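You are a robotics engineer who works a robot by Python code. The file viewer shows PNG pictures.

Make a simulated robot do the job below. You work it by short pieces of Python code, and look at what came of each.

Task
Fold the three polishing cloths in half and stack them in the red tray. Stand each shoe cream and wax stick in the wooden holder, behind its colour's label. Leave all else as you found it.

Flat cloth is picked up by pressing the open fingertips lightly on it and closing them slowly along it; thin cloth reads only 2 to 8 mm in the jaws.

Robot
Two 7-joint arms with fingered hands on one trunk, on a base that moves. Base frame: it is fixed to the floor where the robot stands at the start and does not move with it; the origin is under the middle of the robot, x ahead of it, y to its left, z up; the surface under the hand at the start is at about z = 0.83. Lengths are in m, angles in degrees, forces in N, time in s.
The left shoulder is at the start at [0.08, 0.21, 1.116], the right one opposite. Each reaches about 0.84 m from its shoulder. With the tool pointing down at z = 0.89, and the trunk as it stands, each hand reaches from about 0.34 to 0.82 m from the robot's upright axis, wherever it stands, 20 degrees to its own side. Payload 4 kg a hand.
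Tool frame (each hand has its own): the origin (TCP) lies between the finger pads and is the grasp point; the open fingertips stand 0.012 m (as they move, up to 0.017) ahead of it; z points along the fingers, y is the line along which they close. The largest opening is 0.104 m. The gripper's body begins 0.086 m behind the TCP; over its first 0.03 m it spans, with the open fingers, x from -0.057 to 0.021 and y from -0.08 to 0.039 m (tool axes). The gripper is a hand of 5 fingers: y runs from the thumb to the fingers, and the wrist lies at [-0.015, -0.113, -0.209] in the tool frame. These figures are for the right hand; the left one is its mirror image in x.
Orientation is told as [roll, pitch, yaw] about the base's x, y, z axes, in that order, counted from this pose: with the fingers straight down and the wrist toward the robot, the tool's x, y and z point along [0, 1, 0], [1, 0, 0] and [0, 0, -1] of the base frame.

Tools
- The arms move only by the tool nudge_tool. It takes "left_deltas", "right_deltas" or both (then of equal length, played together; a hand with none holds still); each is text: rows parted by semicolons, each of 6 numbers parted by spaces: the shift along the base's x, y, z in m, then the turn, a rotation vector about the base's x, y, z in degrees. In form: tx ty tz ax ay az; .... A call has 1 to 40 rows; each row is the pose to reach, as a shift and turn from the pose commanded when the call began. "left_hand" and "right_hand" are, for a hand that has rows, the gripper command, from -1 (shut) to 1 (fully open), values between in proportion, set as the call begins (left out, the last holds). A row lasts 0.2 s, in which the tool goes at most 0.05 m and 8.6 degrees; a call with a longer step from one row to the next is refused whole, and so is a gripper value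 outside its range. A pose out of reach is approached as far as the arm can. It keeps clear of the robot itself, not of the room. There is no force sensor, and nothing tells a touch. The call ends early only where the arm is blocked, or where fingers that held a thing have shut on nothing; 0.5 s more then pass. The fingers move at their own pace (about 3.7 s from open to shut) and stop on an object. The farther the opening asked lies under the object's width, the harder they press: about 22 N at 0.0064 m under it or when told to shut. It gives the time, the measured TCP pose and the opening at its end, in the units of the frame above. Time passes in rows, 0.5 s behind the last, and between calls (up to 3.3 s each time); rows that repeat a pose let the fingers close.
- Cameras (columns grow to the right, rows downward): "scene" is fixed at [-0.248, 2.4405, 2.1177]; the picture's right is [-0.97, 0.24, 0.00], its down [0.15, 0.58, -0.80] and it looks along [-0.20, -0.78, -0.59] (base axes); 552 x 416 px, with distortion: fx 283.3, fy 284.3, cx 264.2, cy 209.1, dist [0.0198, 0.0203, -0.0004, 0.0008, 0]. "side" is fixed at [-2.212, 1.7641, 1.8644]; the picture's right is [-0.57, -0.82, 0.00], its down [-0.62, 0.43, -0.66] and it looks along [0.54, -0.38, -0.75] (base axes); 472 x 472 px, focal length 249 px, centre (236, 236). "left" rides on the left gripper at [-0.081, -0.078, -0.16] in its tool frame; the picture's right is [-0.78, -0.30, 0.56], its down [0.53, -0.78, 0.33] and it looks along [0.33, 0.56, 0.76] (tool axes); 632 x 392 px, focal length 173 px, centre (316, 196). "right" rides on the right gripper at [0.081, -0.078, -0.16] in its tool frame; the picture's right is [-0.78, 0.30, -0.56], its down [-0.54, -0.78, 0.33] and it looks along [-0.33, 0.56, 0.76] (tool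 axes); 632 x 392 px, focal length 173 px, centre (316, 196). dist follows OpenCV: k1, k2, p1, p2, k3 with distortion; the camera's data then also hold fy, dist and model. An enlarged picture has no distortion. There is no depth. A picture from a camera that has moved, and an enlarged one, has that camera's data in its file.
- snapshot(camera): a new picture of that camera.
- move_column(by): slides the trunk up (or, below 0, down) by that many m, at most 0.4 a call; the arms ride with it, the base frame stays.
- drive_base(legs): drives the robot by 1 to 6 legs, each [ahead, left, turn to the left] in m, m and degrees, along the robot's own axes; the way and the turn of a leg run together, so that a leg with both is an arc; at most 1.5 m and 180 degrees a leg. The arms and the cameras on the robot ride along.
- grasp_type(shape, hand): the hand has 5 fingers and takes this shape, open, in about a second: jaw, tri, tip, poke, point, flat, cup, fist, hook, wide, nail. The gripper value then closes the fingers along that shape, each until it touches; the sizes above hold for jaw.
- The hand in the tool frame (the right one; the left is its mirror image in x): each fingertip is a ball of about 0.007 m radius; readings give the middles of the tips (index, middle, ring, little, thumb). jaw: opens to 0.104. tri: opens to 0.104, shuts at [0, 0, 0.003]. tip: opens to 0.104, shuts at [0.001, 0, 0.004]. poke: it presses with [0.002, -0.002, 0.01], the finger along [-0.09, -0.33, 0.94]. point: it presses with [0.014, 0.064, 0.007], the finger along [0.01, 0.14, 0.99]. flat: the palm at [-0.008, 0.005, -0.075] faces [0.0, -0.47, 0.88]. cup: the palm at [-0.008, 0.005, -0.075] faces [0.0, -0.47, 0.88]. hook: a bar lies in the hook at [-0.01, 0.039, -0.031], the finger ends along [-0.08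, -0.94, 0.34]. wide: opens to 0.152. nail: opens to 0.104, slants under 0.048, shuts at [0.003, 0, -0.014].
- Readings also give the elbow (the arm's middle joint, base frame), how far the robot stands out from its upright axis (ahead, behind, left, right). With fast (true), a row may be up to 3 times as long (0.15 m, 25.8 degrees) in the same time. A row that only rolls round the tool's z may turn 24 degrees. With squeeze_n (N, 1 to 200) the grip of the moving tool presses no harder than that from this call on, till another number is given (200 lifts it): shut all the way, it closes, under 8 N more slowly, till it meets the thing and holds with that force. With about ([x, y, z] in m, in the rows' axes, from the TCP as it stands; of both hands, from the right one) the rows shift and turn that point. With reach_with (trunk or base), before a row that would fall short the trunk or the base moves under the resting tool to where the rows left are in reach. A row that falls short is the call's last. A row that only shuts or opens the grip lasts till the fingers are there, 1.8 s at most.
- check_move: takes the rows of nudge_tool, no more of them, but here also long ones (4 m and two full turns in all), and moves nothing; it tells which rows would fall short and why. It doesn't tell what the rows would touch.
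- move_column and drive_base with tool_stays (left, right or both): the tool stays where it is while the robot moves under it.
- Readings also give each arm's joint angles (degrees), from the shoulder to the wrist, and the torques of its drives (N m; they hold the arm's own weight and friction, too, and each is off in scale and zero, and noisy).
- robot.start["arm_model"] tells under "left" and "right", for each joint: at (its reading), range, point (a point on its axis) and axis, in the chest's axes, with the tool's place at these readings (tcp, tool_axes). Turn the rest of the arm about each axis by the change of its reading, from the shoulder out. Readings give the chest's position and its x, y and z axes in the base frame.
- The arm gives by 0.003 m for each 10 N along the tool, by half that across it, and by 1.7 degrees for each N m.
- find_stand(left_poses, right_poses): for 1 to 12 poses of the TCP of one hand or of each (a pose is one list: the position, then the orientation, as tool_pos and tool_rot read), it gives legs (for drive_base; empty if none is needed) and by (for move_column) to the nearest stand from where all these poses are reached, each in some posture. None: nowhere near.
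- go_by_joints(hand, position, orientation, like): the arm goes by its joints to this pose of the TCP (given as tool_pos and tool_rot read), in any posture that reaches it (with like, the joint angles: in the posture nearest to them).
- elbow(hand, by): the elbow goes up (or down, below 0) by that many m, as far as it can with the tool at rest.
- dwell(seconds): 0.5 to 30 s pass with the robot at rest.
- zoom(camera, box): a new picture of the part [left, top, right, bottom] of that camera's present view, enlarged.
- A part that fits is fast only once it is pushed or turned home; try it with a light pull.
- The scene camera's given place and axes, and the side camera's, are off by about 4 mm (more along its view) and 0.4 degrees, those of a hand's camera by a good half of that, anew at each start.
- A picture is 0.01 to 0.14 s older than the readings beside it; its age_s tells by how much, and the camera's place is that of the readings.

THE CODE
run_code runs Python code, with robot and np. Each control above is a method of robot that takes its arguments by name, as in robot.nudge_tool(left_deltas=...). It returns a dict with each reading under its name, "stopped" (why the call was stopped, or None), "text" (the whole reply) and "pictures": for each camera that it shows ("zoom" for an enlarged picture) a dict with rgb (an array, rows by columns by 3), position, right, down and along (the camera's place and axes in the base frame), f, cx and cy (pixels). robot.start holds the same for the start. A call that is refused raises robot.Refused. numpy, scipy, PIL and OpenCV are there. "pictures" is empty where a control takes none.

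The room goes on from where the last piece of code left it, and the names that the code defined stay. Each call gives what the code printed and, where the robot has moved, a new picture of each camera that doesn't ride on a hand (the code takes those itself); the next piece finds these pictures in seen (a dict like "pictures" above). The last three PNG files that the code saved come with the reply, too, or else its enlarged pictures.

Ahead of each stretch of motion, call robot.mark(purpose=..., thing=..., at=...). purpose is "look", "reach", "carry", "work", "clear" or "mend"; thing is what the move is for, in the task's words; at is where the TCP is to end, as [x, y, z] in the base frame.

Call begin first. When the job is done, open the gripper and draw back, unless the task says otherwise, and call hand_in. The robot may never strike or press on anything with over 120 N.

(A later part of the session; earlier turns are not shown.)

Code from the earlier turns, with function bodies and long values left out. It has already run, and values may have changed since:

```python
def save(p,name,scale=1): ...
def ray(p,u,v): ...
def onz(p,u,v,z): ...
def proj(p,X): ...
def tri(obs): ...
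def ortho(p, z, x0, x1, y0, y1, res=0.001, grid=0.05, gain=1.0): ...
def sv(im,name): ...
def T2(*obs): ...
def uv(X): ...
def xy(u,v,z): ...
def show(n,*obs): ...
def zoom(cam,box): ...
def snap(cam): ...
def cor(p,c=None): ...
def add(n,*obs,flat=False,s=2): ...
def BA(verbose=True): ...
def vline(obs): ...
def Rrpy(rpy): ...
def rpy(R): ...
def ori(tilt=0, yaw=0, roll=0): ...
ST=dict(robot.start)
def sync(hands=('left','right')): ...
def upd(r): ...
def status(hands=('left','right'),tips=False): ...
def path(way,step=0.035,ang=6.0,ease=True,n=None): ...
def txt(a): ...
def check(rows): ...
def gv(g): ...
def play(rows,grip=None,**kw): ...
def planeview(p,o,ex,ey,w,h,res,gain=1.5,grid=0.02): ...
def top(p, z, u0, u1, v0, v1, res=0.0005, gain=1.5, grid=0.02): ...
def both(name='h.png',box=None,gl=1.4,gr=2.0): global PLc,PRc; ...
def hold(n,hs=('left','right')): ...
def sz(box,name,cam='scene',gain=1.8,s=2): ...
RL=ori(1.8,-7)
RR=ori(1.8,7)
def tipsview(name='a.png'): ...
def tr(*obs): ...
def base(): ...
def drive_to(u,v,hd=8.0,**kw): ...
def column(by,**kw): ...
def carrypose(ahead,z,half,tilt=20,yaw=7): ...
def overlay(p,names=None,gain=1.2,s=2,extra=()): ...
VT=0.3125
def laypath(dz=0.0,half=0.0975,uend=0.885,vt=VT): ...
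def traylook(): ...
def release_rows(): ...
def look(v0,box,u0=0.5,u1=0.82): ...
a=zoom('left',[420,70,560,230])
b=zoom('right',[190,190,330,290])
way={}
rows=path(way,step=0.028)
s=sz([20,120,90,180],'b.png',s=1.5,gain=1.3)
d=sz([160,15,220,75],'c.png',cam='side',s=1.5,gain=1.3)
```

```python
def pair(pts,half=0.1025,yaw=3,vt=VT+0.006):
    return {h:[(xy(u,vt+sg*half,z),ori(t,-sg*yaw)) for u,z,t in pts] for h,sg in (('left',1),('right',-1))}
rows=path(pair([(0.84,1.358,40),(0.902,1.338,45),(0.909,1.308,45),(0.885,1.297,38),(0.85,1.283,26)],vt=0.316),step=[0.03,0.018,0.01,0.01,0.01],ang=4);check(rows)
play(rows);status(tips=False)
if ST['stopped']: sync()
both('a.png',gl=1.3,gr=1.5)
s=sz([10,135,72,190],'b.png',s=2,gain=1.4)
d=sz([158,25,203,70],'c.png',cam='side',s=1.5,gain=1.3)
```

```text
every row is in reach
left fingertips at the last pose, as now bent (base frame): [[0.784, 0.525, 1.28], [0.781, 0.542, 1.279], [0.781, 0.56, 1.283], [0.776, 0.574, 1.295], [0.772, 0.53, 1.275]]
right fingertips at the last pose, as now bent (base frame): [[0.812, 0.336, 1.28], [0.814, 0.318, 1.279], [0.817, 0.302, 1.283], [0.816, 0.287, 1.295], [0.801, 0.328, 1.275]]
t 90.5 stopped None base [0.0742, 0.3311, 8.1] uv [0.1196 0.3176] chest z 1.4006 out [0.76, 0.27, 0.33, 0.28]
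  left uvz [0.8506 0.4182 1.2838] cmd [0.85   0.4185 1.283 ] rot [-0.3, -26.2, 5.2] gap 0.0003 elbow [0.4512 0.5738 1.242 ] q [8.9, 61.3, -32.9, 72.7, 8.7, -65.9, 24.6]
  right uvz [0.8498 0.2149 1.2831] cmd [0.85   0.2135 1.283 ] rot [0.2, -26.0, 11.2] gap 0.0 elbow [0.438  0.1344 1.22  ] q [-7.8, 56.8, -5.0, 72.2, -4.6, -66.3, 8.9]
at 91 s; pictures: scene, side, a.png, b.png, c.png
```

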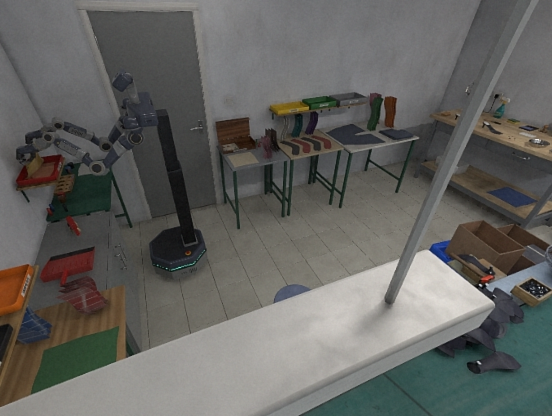

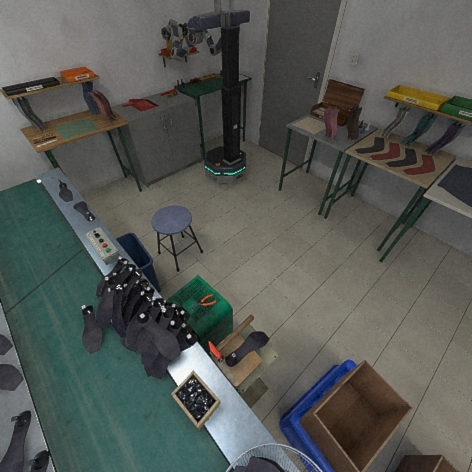

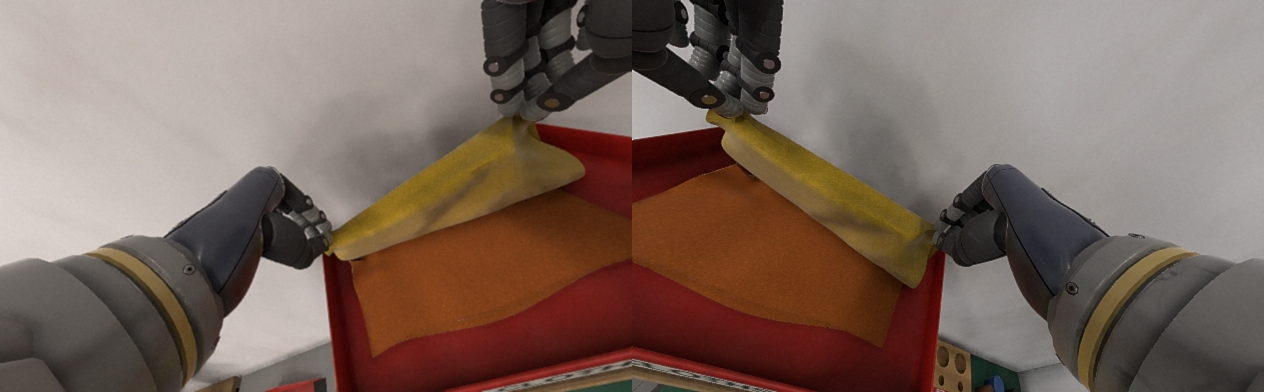

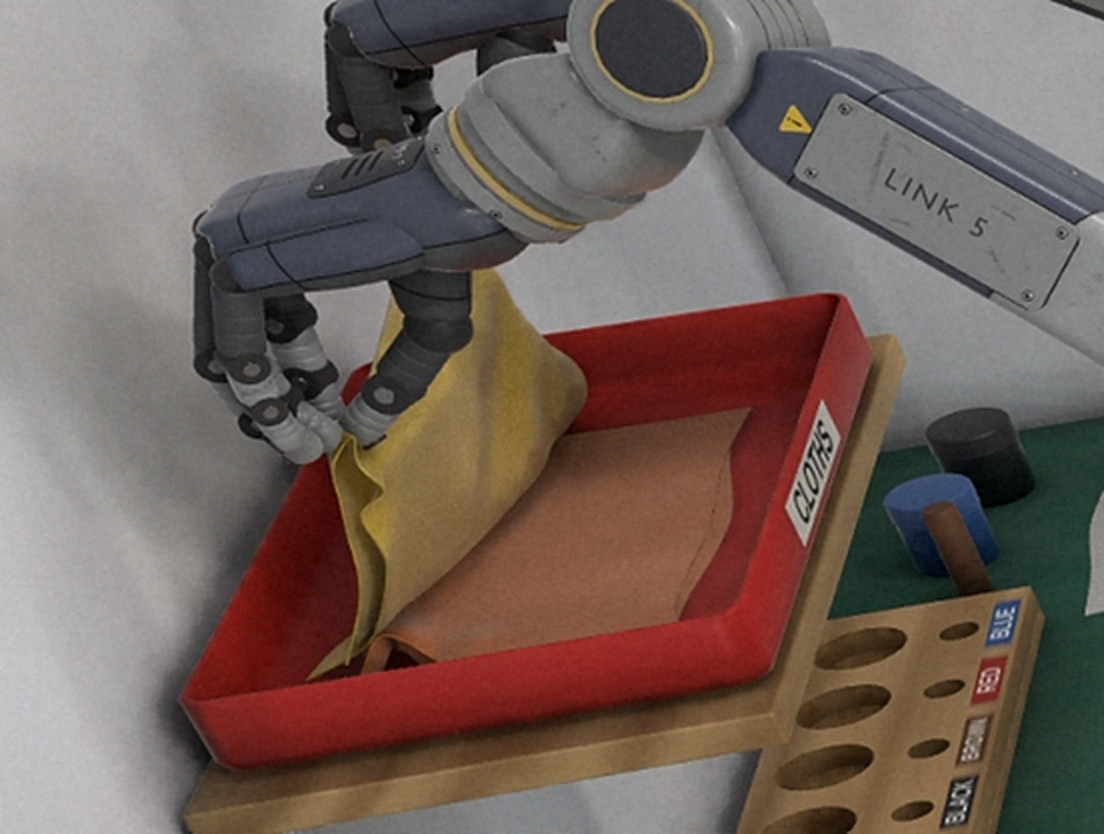

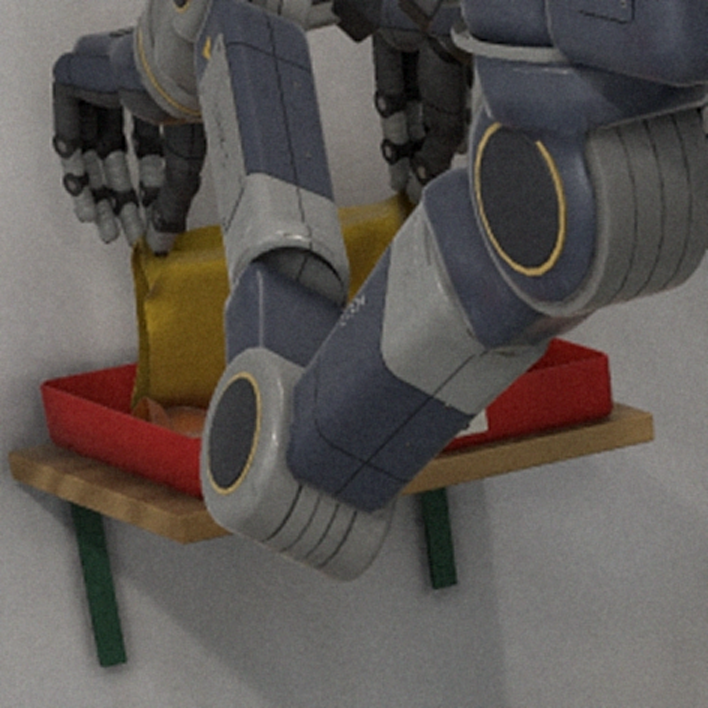

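```python
rows=path(pair([(0.82,1.262,14),(0.795,1.23,3),(0.782,1.203,-4),(0.779,1.188,-6)],vt=0.316),step=0.011,ang=4);check(rows)
play(rows);status(tips=True)
if ST['stopped']: sync()
s=traylook()
```

```text
every row is in reach
left fingertips at the last pose, as now bent (base frame): [[0.712, 0.515, 1.185], [0.709, 0.532, 1.186], [0.711, 0.55, 1.188], [0.713, 0.565, 1.2], [0.699, 0.52, 1.188]]
right fingertips at the last pose, as now bent (base frame): [[0.74, 0.326, 1.185], [0.741, 0.308, 1.184], [0.747, 0.292, 1.188], [0.753, 0.278, 1.2], [0.728, 0.317, 1.186]]
t 93.9 stopped None base [0.0742, 0.3311, 8.1] uv [0.1196 0.3176] chest z 1.4006 out [0.71, 0.27, 0.32, 0.28]
  left uvz [0.7794 0.4182 1.1886] cmd [0.779  0.4185 1.188 ] rot [-0.2, 5.7, 5.1] gap 0.0003 elbow [0.4596 0.5615 1.252 ] q [6.1, 63.6, -31.8, 63.1, 20.5, -89.2, 20.6]
    tips [[-0.0071, -0.0006, 0.0034], [0.01, -0.0023, 0.0029], [0.0276, 0.0005, -0.0003], [0.0421, 0.0021, -0.0119], [-0.0008, -0.013, 0.0016]]
    tip low z [1.1783 1.1789 1.1818 1.1931 1.1813] tq [1.69, 13.2, 2.4, 3.23, -0.81, 0.24, -0.18]
  right uvz [0.779  0.2142 1.1881] cmd [0.779  0.2135 1.188 ] rot [0.2, 6.3, 11.1] gap 0.0 elbow [0.447  0.1412 1.235 ] q [-9.0, 60.3, -3.2, 61.8, -1.2, -91.4, 7.7]
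    tips [[0.0062, 0.0009, 0.0029], [-0.0122, -0.0022, 0.0037], [-0.0274, -0.0002, 0.0003], [-0.0426, 0.0027, -0.0119], [0.0008, -0.0118, 0.0013]]
    tip low z [1.1781 1.1776 1.1807 1.1925 1.1811] tq [0.6, 15.61, -0.03, 4.07, -0.88, 0.66, -0.22]
at 94 s; pictures: scene, side, a.png, c.png, b.png
```

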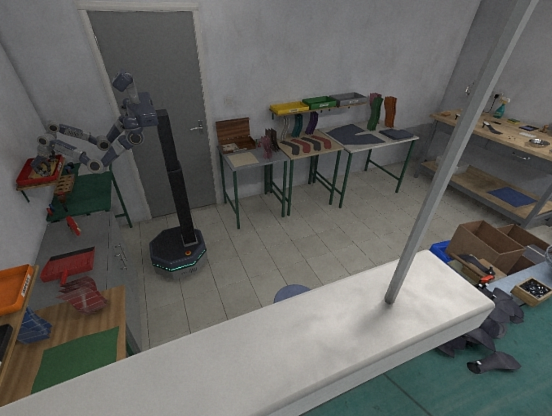

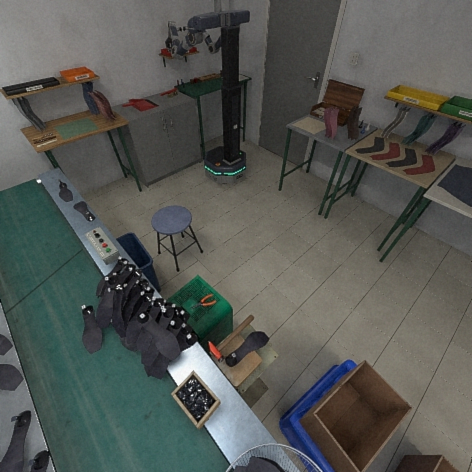

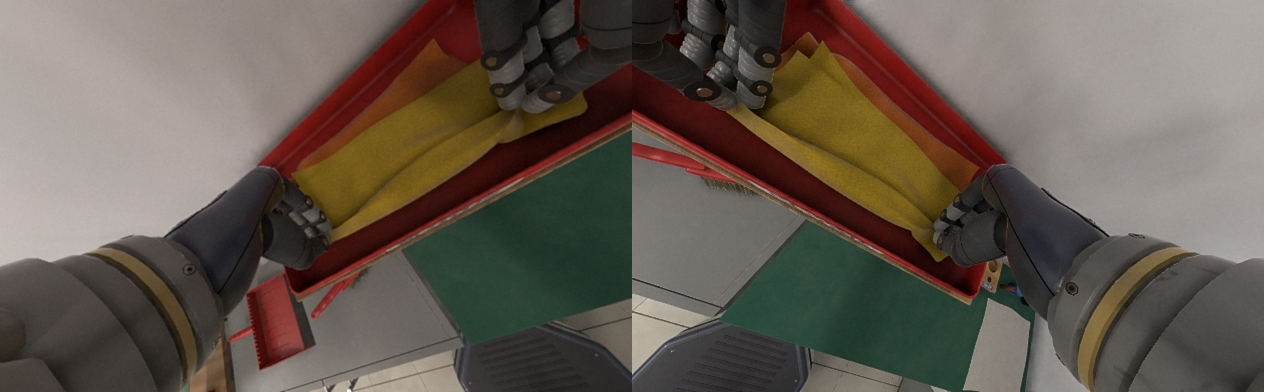

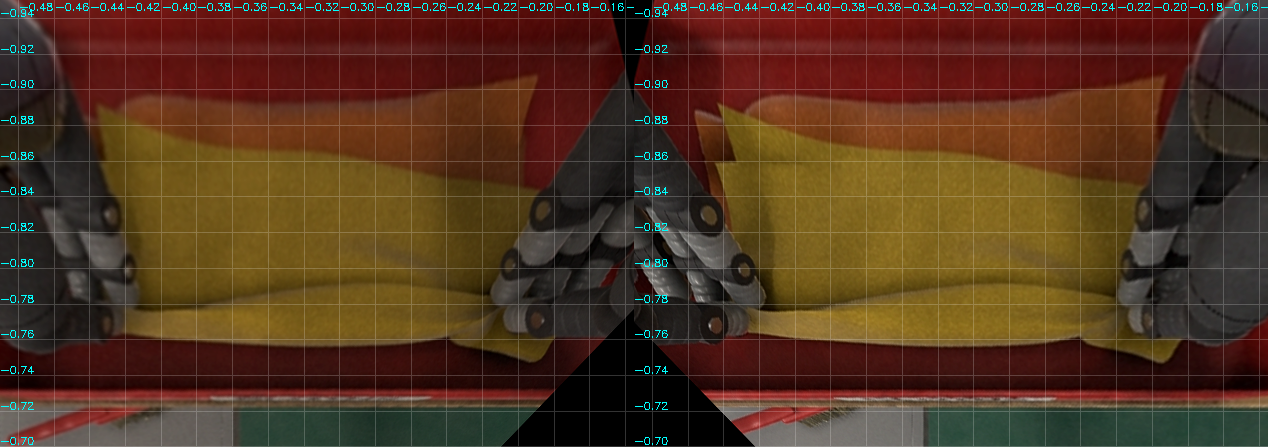

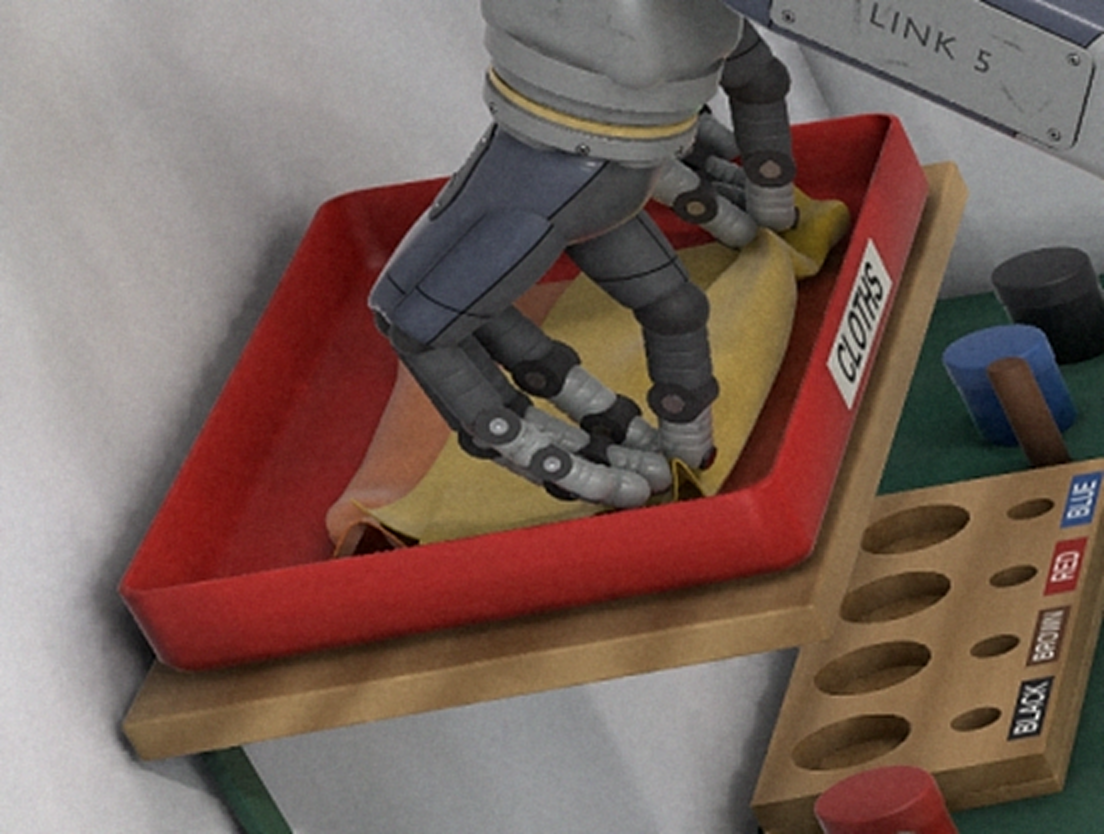

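```python
a=zoom('left',[400,20,600,160]);b=zoom('right',[90,20,260,140]);c=zoom('right',[200,120,370,275]);e=zoom('left',[280,100,450,250])
sv(np.vstack([np.hstack([np.clip(a['rgb']*2.2,0,255),np.clip(b['rgb']*2.2,0,255)]),np.hstack([np.clip(e['rgb']*2.2,0,255),np.clip(c['rgb']*2.2,0,255)])]).astype(np.uint8),'a.png')
s=sz([28,155,62,185],'b.png',s=2,gain=1.7)
```

```text
at 94 s; pictures: a.png, b.png
```

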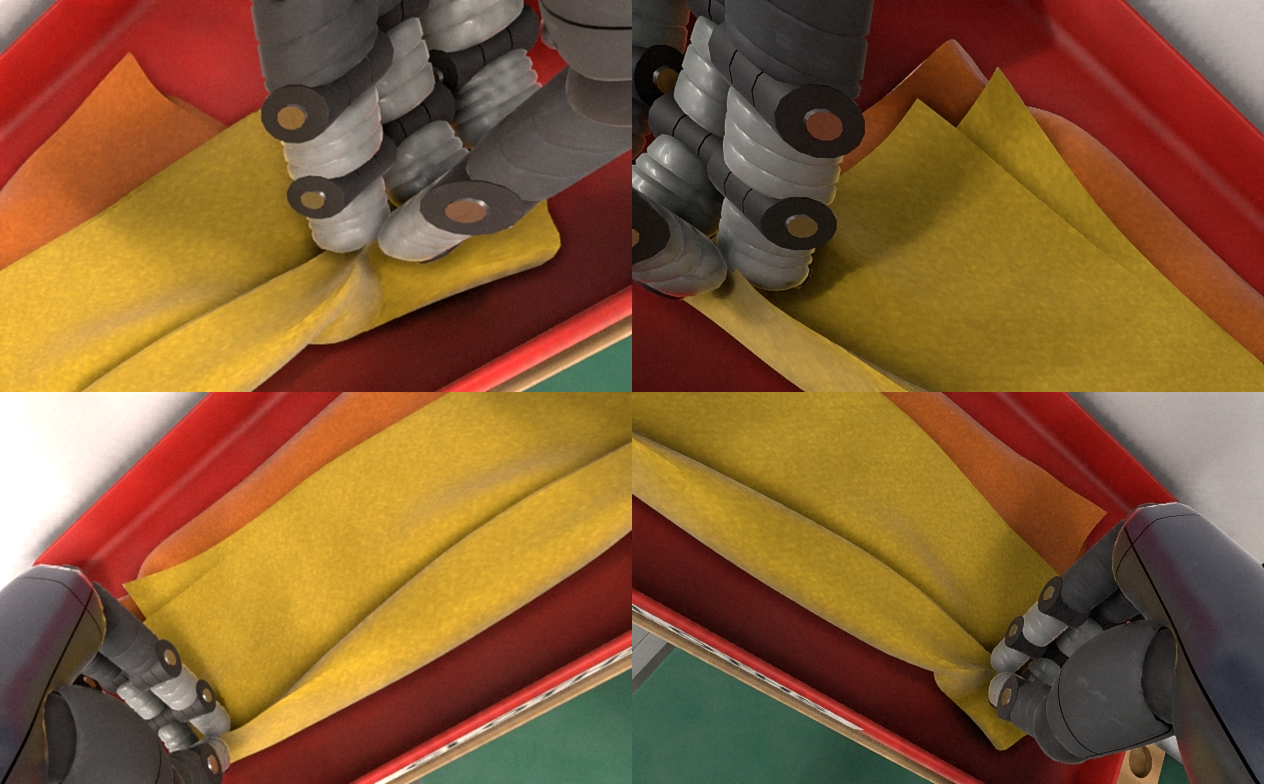

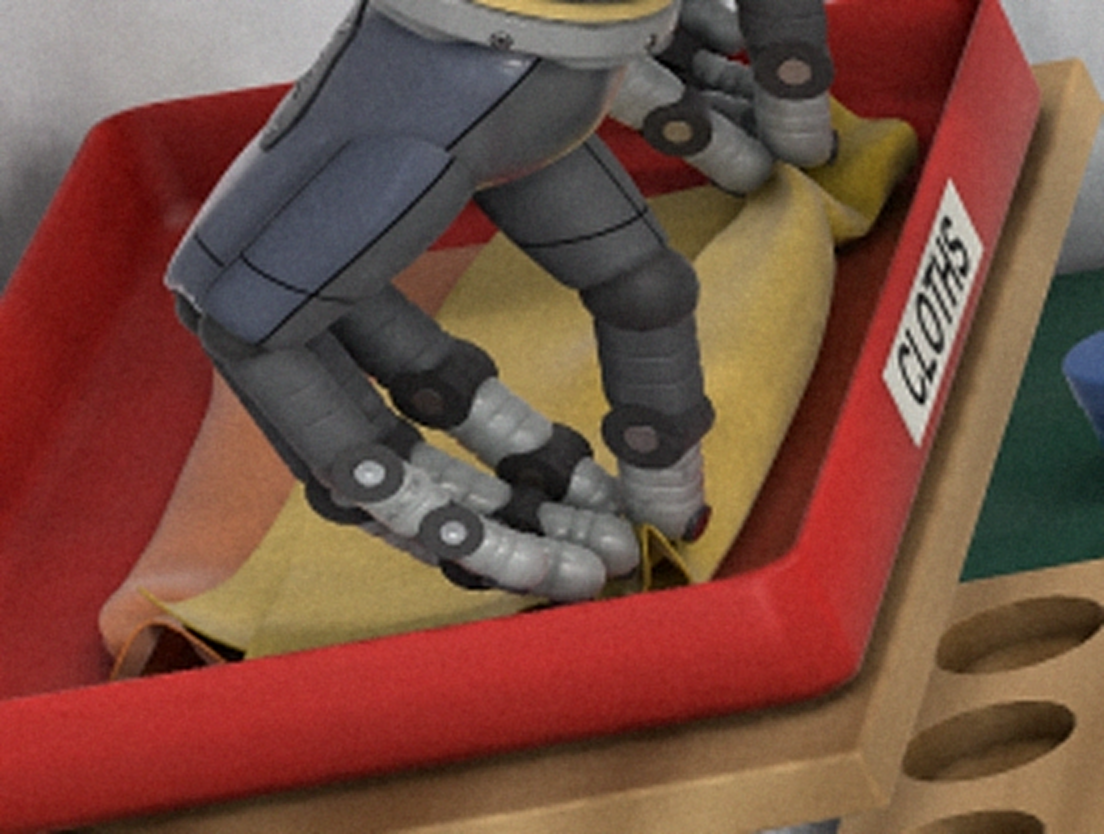

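```python
robot.mark(purpose='work',thing='yellow polishing cloth: draw the fold flat',at=list(map(float,xy(0.757,0.418,1.189))))
rows=path(pair([(0.768,1.190,2),(0.757,1.189,9)],vt=0.316),step=0.006,ang=3)
play(rows);status(tips=True)
if ST['stopped']: sync()
s=traylook()
```

```text
t 95.7 stopped None base [0.0742, 0.3311, 8.1] uv [0.1196 0.3176] chest z 1.4006 out [0.67, 0.27, 0.33, 0.28]
  left uvz [0.7573 0.4183 1.1903] cmd [0.757  0.4185 1.189 ] rot [0.0, -8.7, 5.3] gap 0.0 elbow [0.4166 0.5787 1.198 ] q [11.4, 50.7, -35.2, 84.3, 11.4, -83.3, 24.8]
    tips [[-0.0065, -0.0001, 0.0022], [0.01, -0.0023, 0.0029], [0.0276, 0.0005, -0.0003], [0.0421, 0.0021, -0.0119], [-0.0008, -0.013, 0.0016]]
    tip low z [1.1811 1.1801 1.1837 1.1954 1.1798] tq [1.31, 11.27, 2.68, 3.21, -0.8, 0.07, -0.11]
  right uvz [0.7568 0.2143 1.1894] cmd [0.757  0.2135 1.189 ] rot [0.0, -8.9, 11.0] gap 0.0 elbow [0.3964 0.1331 1.176 ] q [-9.0, 45.3, -4.9, 84.0, -4.2, -83.7, 9.4]
    tips [[0.0062, 0.0009, 0.0029], [-0.0122, -0.0022, 0.0037], [-0.0274, -0.0002, 0.0003], [-0.0426, 0.0027, -0.0119], [0.0014, -0.0125, 0.0027]]
    tip low z [1.1797 1.1784 1.1821 1.1946 1.1778] tq [0.81, 12.21, 1.09, 4.01, -0.92, 1.01, -0.11]
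at 96 s; pictures: scene, side, a.png, c.png, b.png
```

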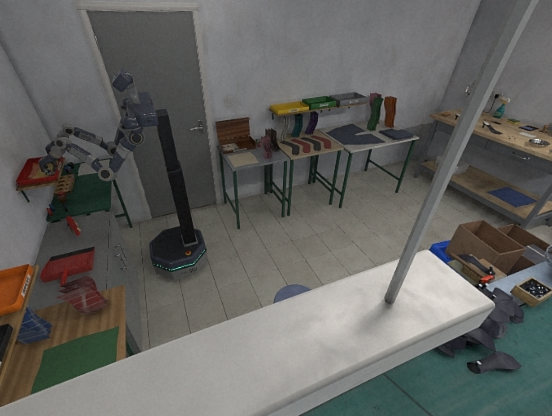

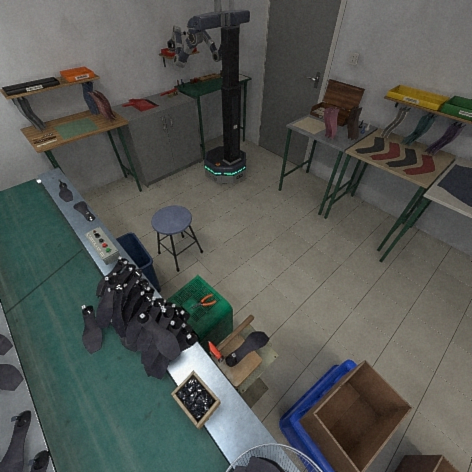

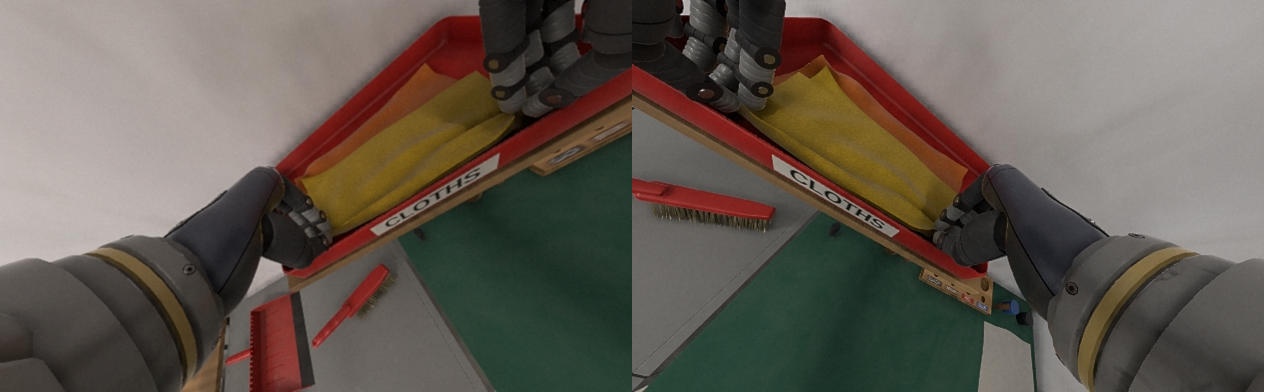

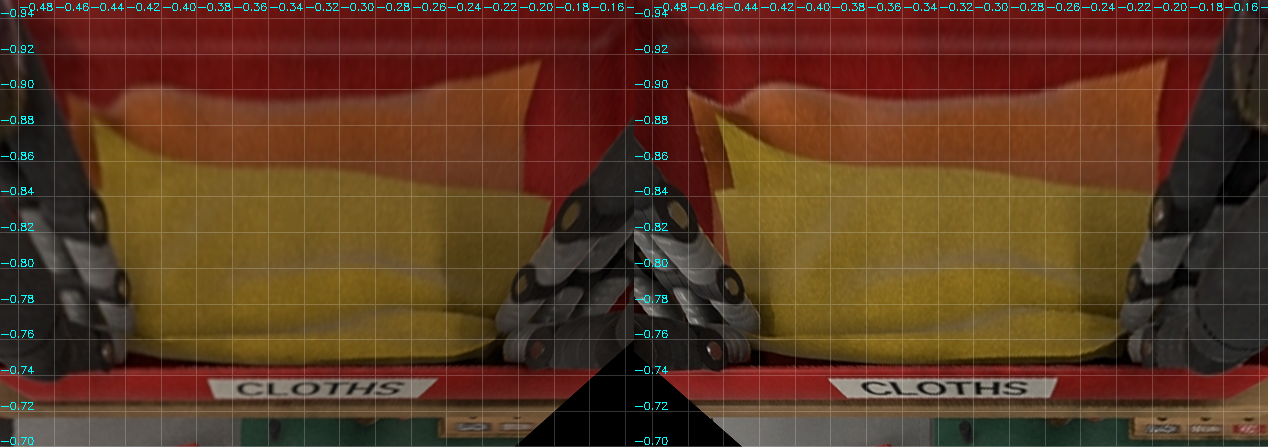

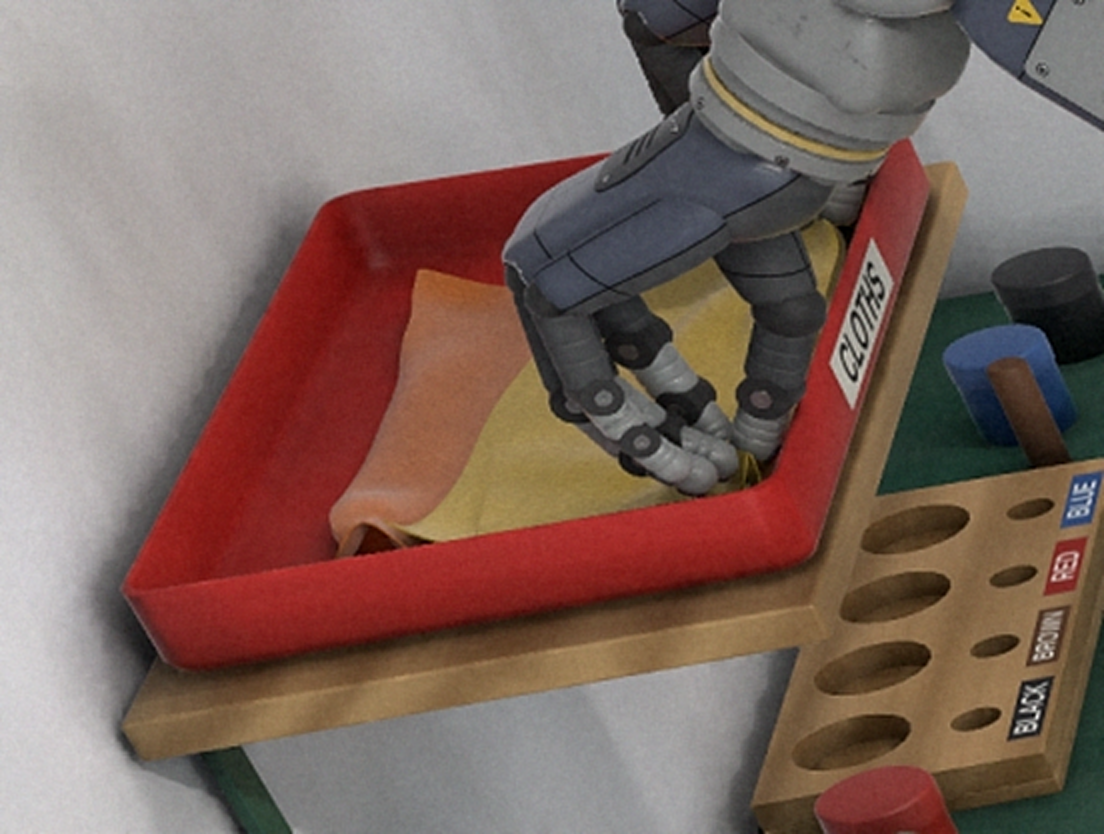

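```python
robot.mark(purpose='mend',thing='yellow polishing cloth: lay it farther back',at=list(map(float,xy(0.908,0.418,1.277))))
rows=path(pair([(0.785,1.215,12),(0.83,1.258,22),(0.87,1.273,35),(0.909,1.276,45)],vt=0.318),step=0.013,ang=4)
play(rows);status(tips=False)
if ST['stopped']: sync()
both('a.png',gl=1.5,gr=1.7)
sv(np.hstack([top(PLc,1.166,0.70,0.95,0.135,0.49,res=0.00056,gain=1.5),top(PRc,1.166,0.70,0.95,0.135,0.49,res=0.00056,gain=1.7)]),'c.png')
s=sz([10,140,66,190],'b.png',s=2,gain=1.5)
```

```text
t 99.4 stopped None base [0.0742, 0.3311, 8.1] uv [0.1196 0.3176] chest z 1.4007 out [0.8, 0.27, 0.32, 0.28]
  left uvz [0.9094 0.4204 1.2762] cmd [0.909  0.4205 1.276 ] rot [-0.4, -44.9, 5.2] gap 0.0 elbow [0.4343 0.5681 1.217 ] q [8.2, 55.4, -33.0, 64.5, -7.6, -36.5, 34.2]
  right uvz [0.9089 0.2164 1.2757] cmd [0.909  0.2155 1.276 ] rot [0.1, -44.7, 11.0] gap 0.0 elbow [0.4214 0.1316 1.2   ] q [-7.6, 51.9, -5.0, 63.7, -11.9, -34.7, 14.9]
at 100 s; pictures: scene, side, a.png, c.png, b.png
```

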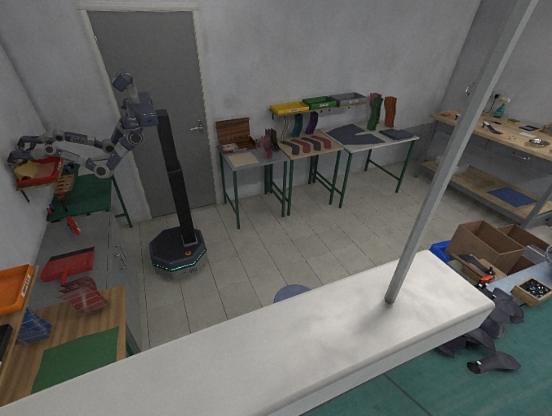

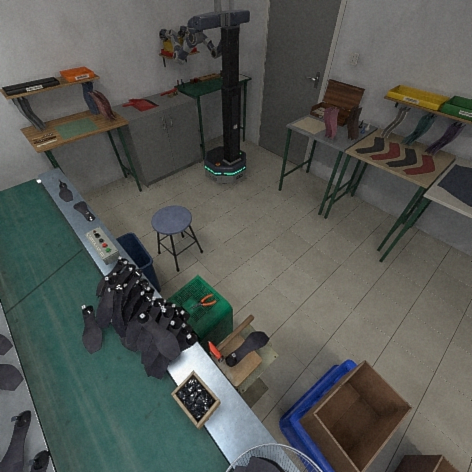

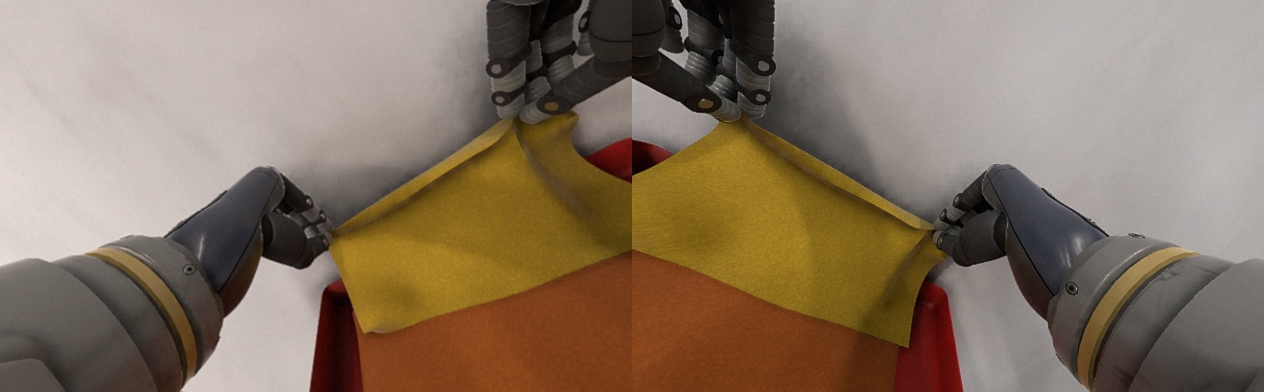

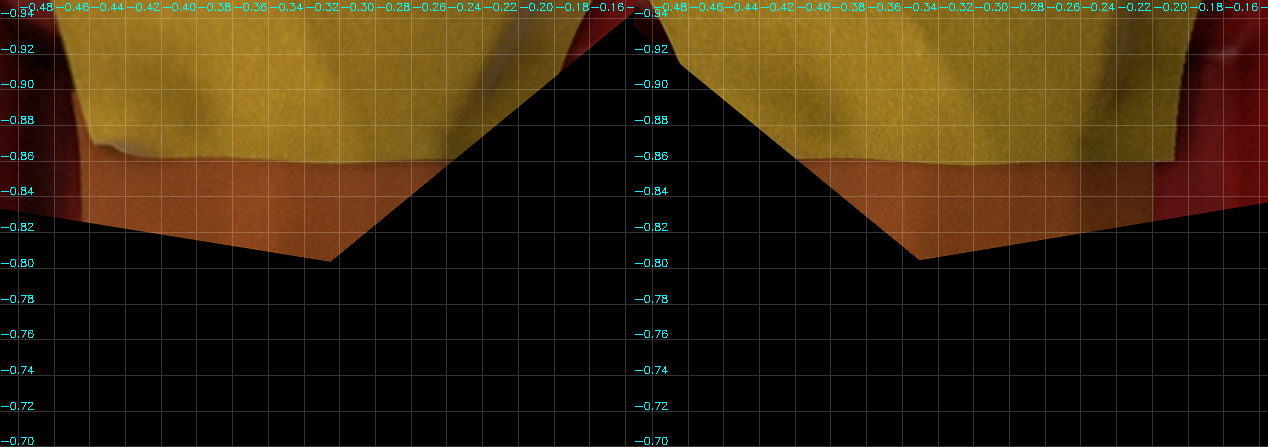

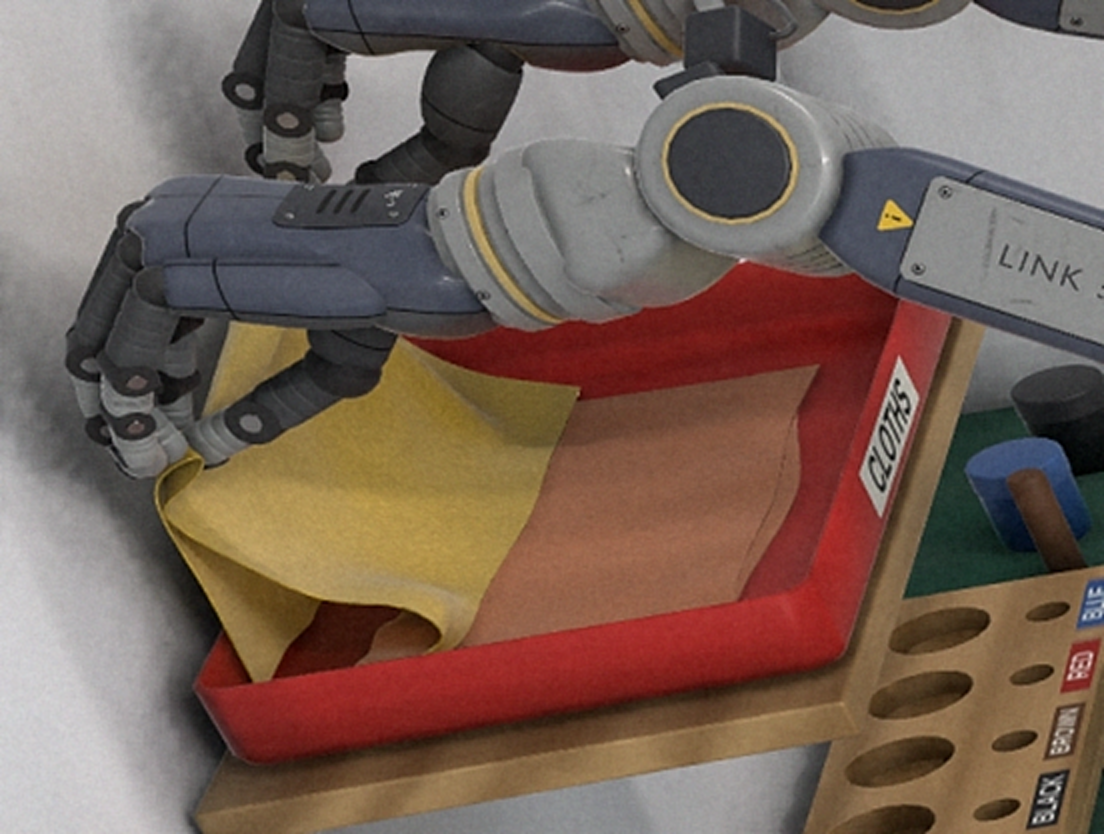

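```python
rows=path(pair([(0.911,1.318,47)],vt=0.318),step=0.012,ang=4)
play(rows);status(tips=False)
if ST['stopped']: sync()
both('a.png',gl=1.5,gr=1.7)
s=sz([10,130,66,190],'b.png',s=2,gain=1.5)
d=sz([158,25,203,70],'c.png',cam='side',s=1.5,gain=1.3)
```

```text
t 101.1 stopped None base [0.0742, 0.3311, 8.1] uv [0.1196 0.3176] chest z 1.4006 out [0.81, 0.27, 0.33, 0.28]
  left uvz [0.9117 0.4201 1.3181] cmd [0.911  0.4205 1.318 ] rot [-0.1, -46.7, 5.0] gap 0.0 elbow [0.4467 0.5704 1.234 ] q [8.3, 59.4, -33.4, 65.3, -5.7, -39.0, 33.4]
  right uvz [0.911  0.2161 1.3183] cmd [0.911  0.2155 1.318 ] rot [0.2, -46.9, 11.0] gap 0.0 elbow [0.4336 0.1319 1.214 ] q [-7.4, 55.4, -5.1, 64.7, -10.9, -36.9, 13.8]
at 102 s; pictures: scene, side, a.png, b.png, c.png
```

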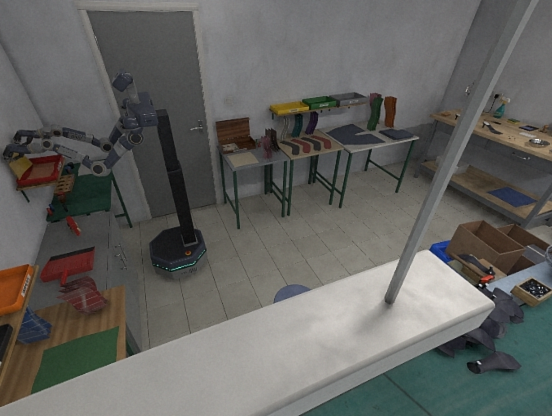

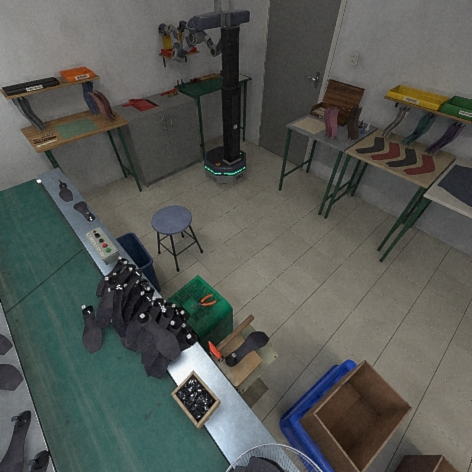

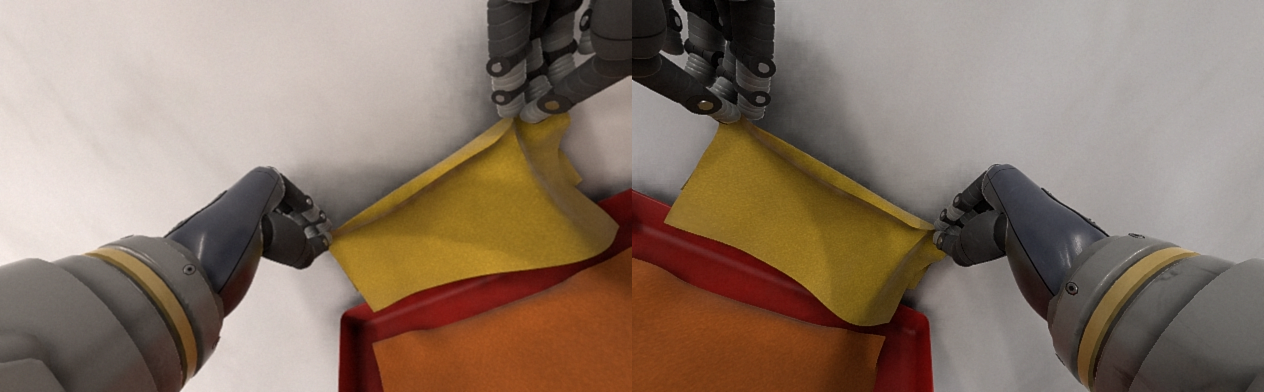

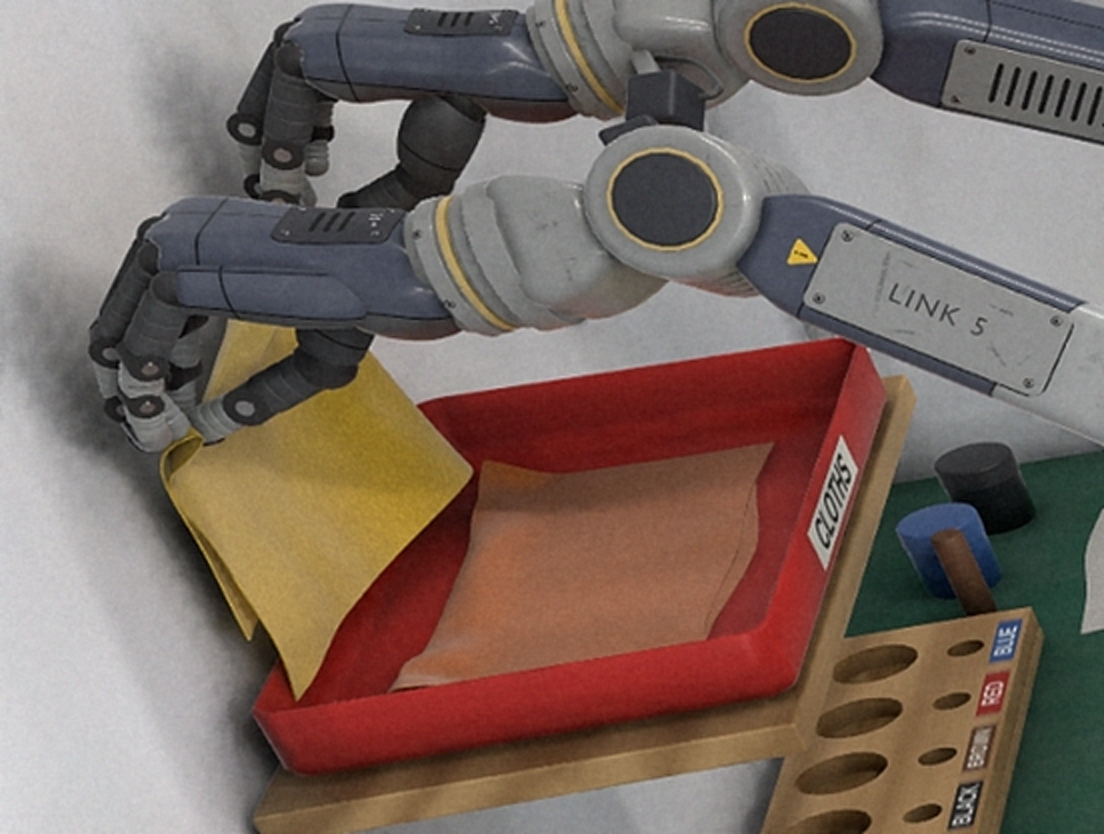

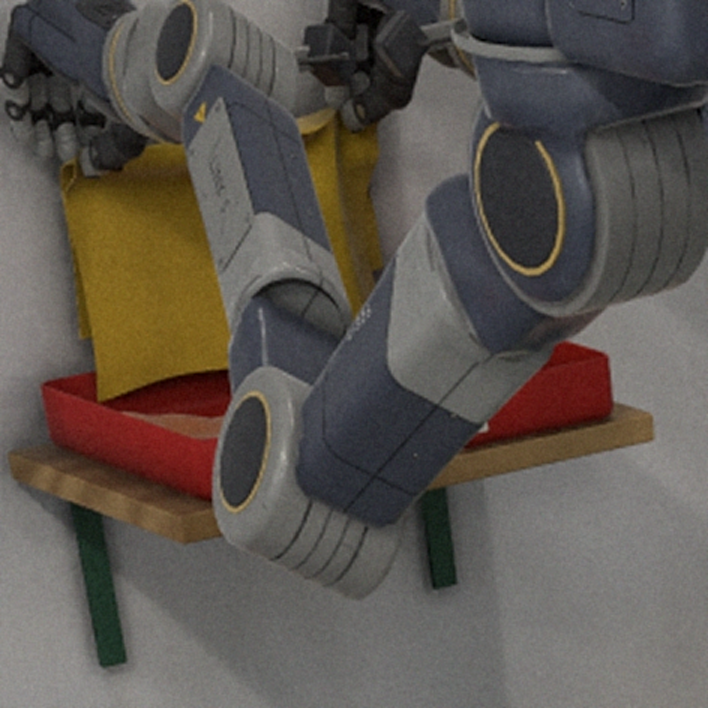

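```python
print('near-left');tr((s,299,701,2),(d,98,402,1.5),(PLc,374,311,1),(PRc,32,224,1))
print('far-left');tr((s,250,640,2),(d,81,340,1.5),(PRc,49,189,1))
print('belly');tr((s,472,472,2),(PLc,612,240,1),(PRc,245,325,1))
print('far-right');tr((PLc,582,179,1),(PRc,915-632,287,1))
print('near-right?');tr((PLc,619,226,1),(PRc,893-632,318,1))
for z in (1.18,1.19,1.2):
    print(z,[np.round(uv(onz(cor(PLc),a,b,z))[:2],3) for a,b in ((374,311),(420,290),(470,277),(530,270),(580,262),(610,245))])
    print(z,[np.round(uv(onz(cor(PRc),a-632,b,z))[:2],3) for a,b in ((664,224),(720,243),(770,265),(810,292),(840,317),(870,325))])
```

```text
near-left
[0.9222 0.4347 1.1772] [-1.4 -0.4  0.3  0.3  0.8  1.  -0.1 -0.9]
far-left
[0.9253 0.438  1.2116] [-1.3 -0.6 -0.4 -0.5 -1.7  1.3]
belly
[0.8964 0.2167 1.1819] [-4.5 -1.5  4.4  1.6 -1.3  1.6]
far-right
[0.9305 0.1914 1.22  ] [-1.  -0.7 -0.3  0.7]
near-right?
[0.9167 0.1953 1.1758] [-3.1 -2.3 -1.   2. ]
1.18 [array([0.921, 0.434]), array([0.925, 0.37 ]), array([0.916, 0.317]), array([0.901, 0.274]), array([0.892, 0.245]), array([0.897, 0.22 ])]
1.18 [array([0.919, 0.432]), array([0.922, 0.392]), array([0.92 , 0.345]), array([0.908, 0.296]), array([0.895, 0.257]), array([0.898, 0.223])]
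1.19 [array([0.912, 0.43 ]), array([0.915, 0.369]), array([0.907, 0.319]), array([0.892, 0.278]), array([0.884, 0.251]), array([0.889, 0.227])]
1.19 [array([0.909, 0.424]), array([0.912, 0.386]), array([0.911, 0.342]), array([0.899, 0.296]), array([0.886, 0.258]), array([0.889, 0.226])]
1.2 [array([0.902, 0.425]), array([0.905, 0.368]), array([0.897, 0.321]), array([0.883, 0.282]), array([0.876, 0.256]), array([0.88 , 0.234])]
1.2 [array([0.9  , 0.417]), array([0.903, 0.381]), array([0.901, 0.339]), array([0.89 , 0.295]), array([0.878, 0.26 ]), array([0.881, 0.23 ])]
at 102 s; pictures: none, as the robot has not moved
```

```python
robot.mark(purpose='carry',thing='folded yellow polishing cloth onto the orange one',at=list(map(float,xy(0.792,0.42,1.19))))
rows=path(pair([(0.906,1.30,46),(0.889,1.285,43),(0.869,1.269,39),(0.836,1.238,33),(0.806,1.206,27),(0.792,1.19,25)],vt=0.321),step=0.011,ang=4)
play(rows);status(tips=True)
if ST['stopped']: sync()
s=traylook()
```

```text
t 105.9 stopped None base [0.0742, 0.3311, 8.1] uv [0.1196 0.3176] chest z 1.401 out [0.7, 0.27, 0.34, 0.28]
  left uvz [0.7918 0.4235 1.1908] cmd [0.792  0.4235 1.19  ] rot [0.0, -25.0, 5.1] gap 0.0 elbow [0.3849 0.5831 1.171 ] q [14.4, 43.0, -37.7, 86.4, 1.4, -63.1, 26.7]
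    tips [[-0.0071, -0.001, 0.003], [0.01, -0.0023, 0.0029], [0.0276, 0.0005, -0.0003], [0.0421, 0.0021, -0.0119], [-0.0008, -0.013, 0.0016]]
    tip low z [1.1807 1.1802 1.1843 1.1955 1.1769] tq [0.92, 11.34, 2.61, 3.64, -0.68, 0.45, -0.1]
  right uvz [0.7915 0.2196 1.1905] cmd [0.792  0.2185 1.19  ] rot [0.0, -25.1, 11.2] gap 0.0 elbow [0.3664 0.1283 1.152 ] q [-9.0, 37.9, -5.6, 85.5, -8.2, -62.1, 11.6]
    tips [[0.0057, 0.0011, 0.0028], [-0.0122, -0.0022, 0.0037], [-0.0274, -0.0002, 0.0003], [-0.0426, 0.0027, -0.0119], [0.0014, -0.0125, 0.0027]]
    tip low z [1.1814 1.1792 1.1831 1.1954 1.1758] tq [0.88, 12.56, 0.83, 3.72, -0.68, 1.08, -0.19]
at 106 s; pictures: scene, side, a.png, c.png, b.png
```

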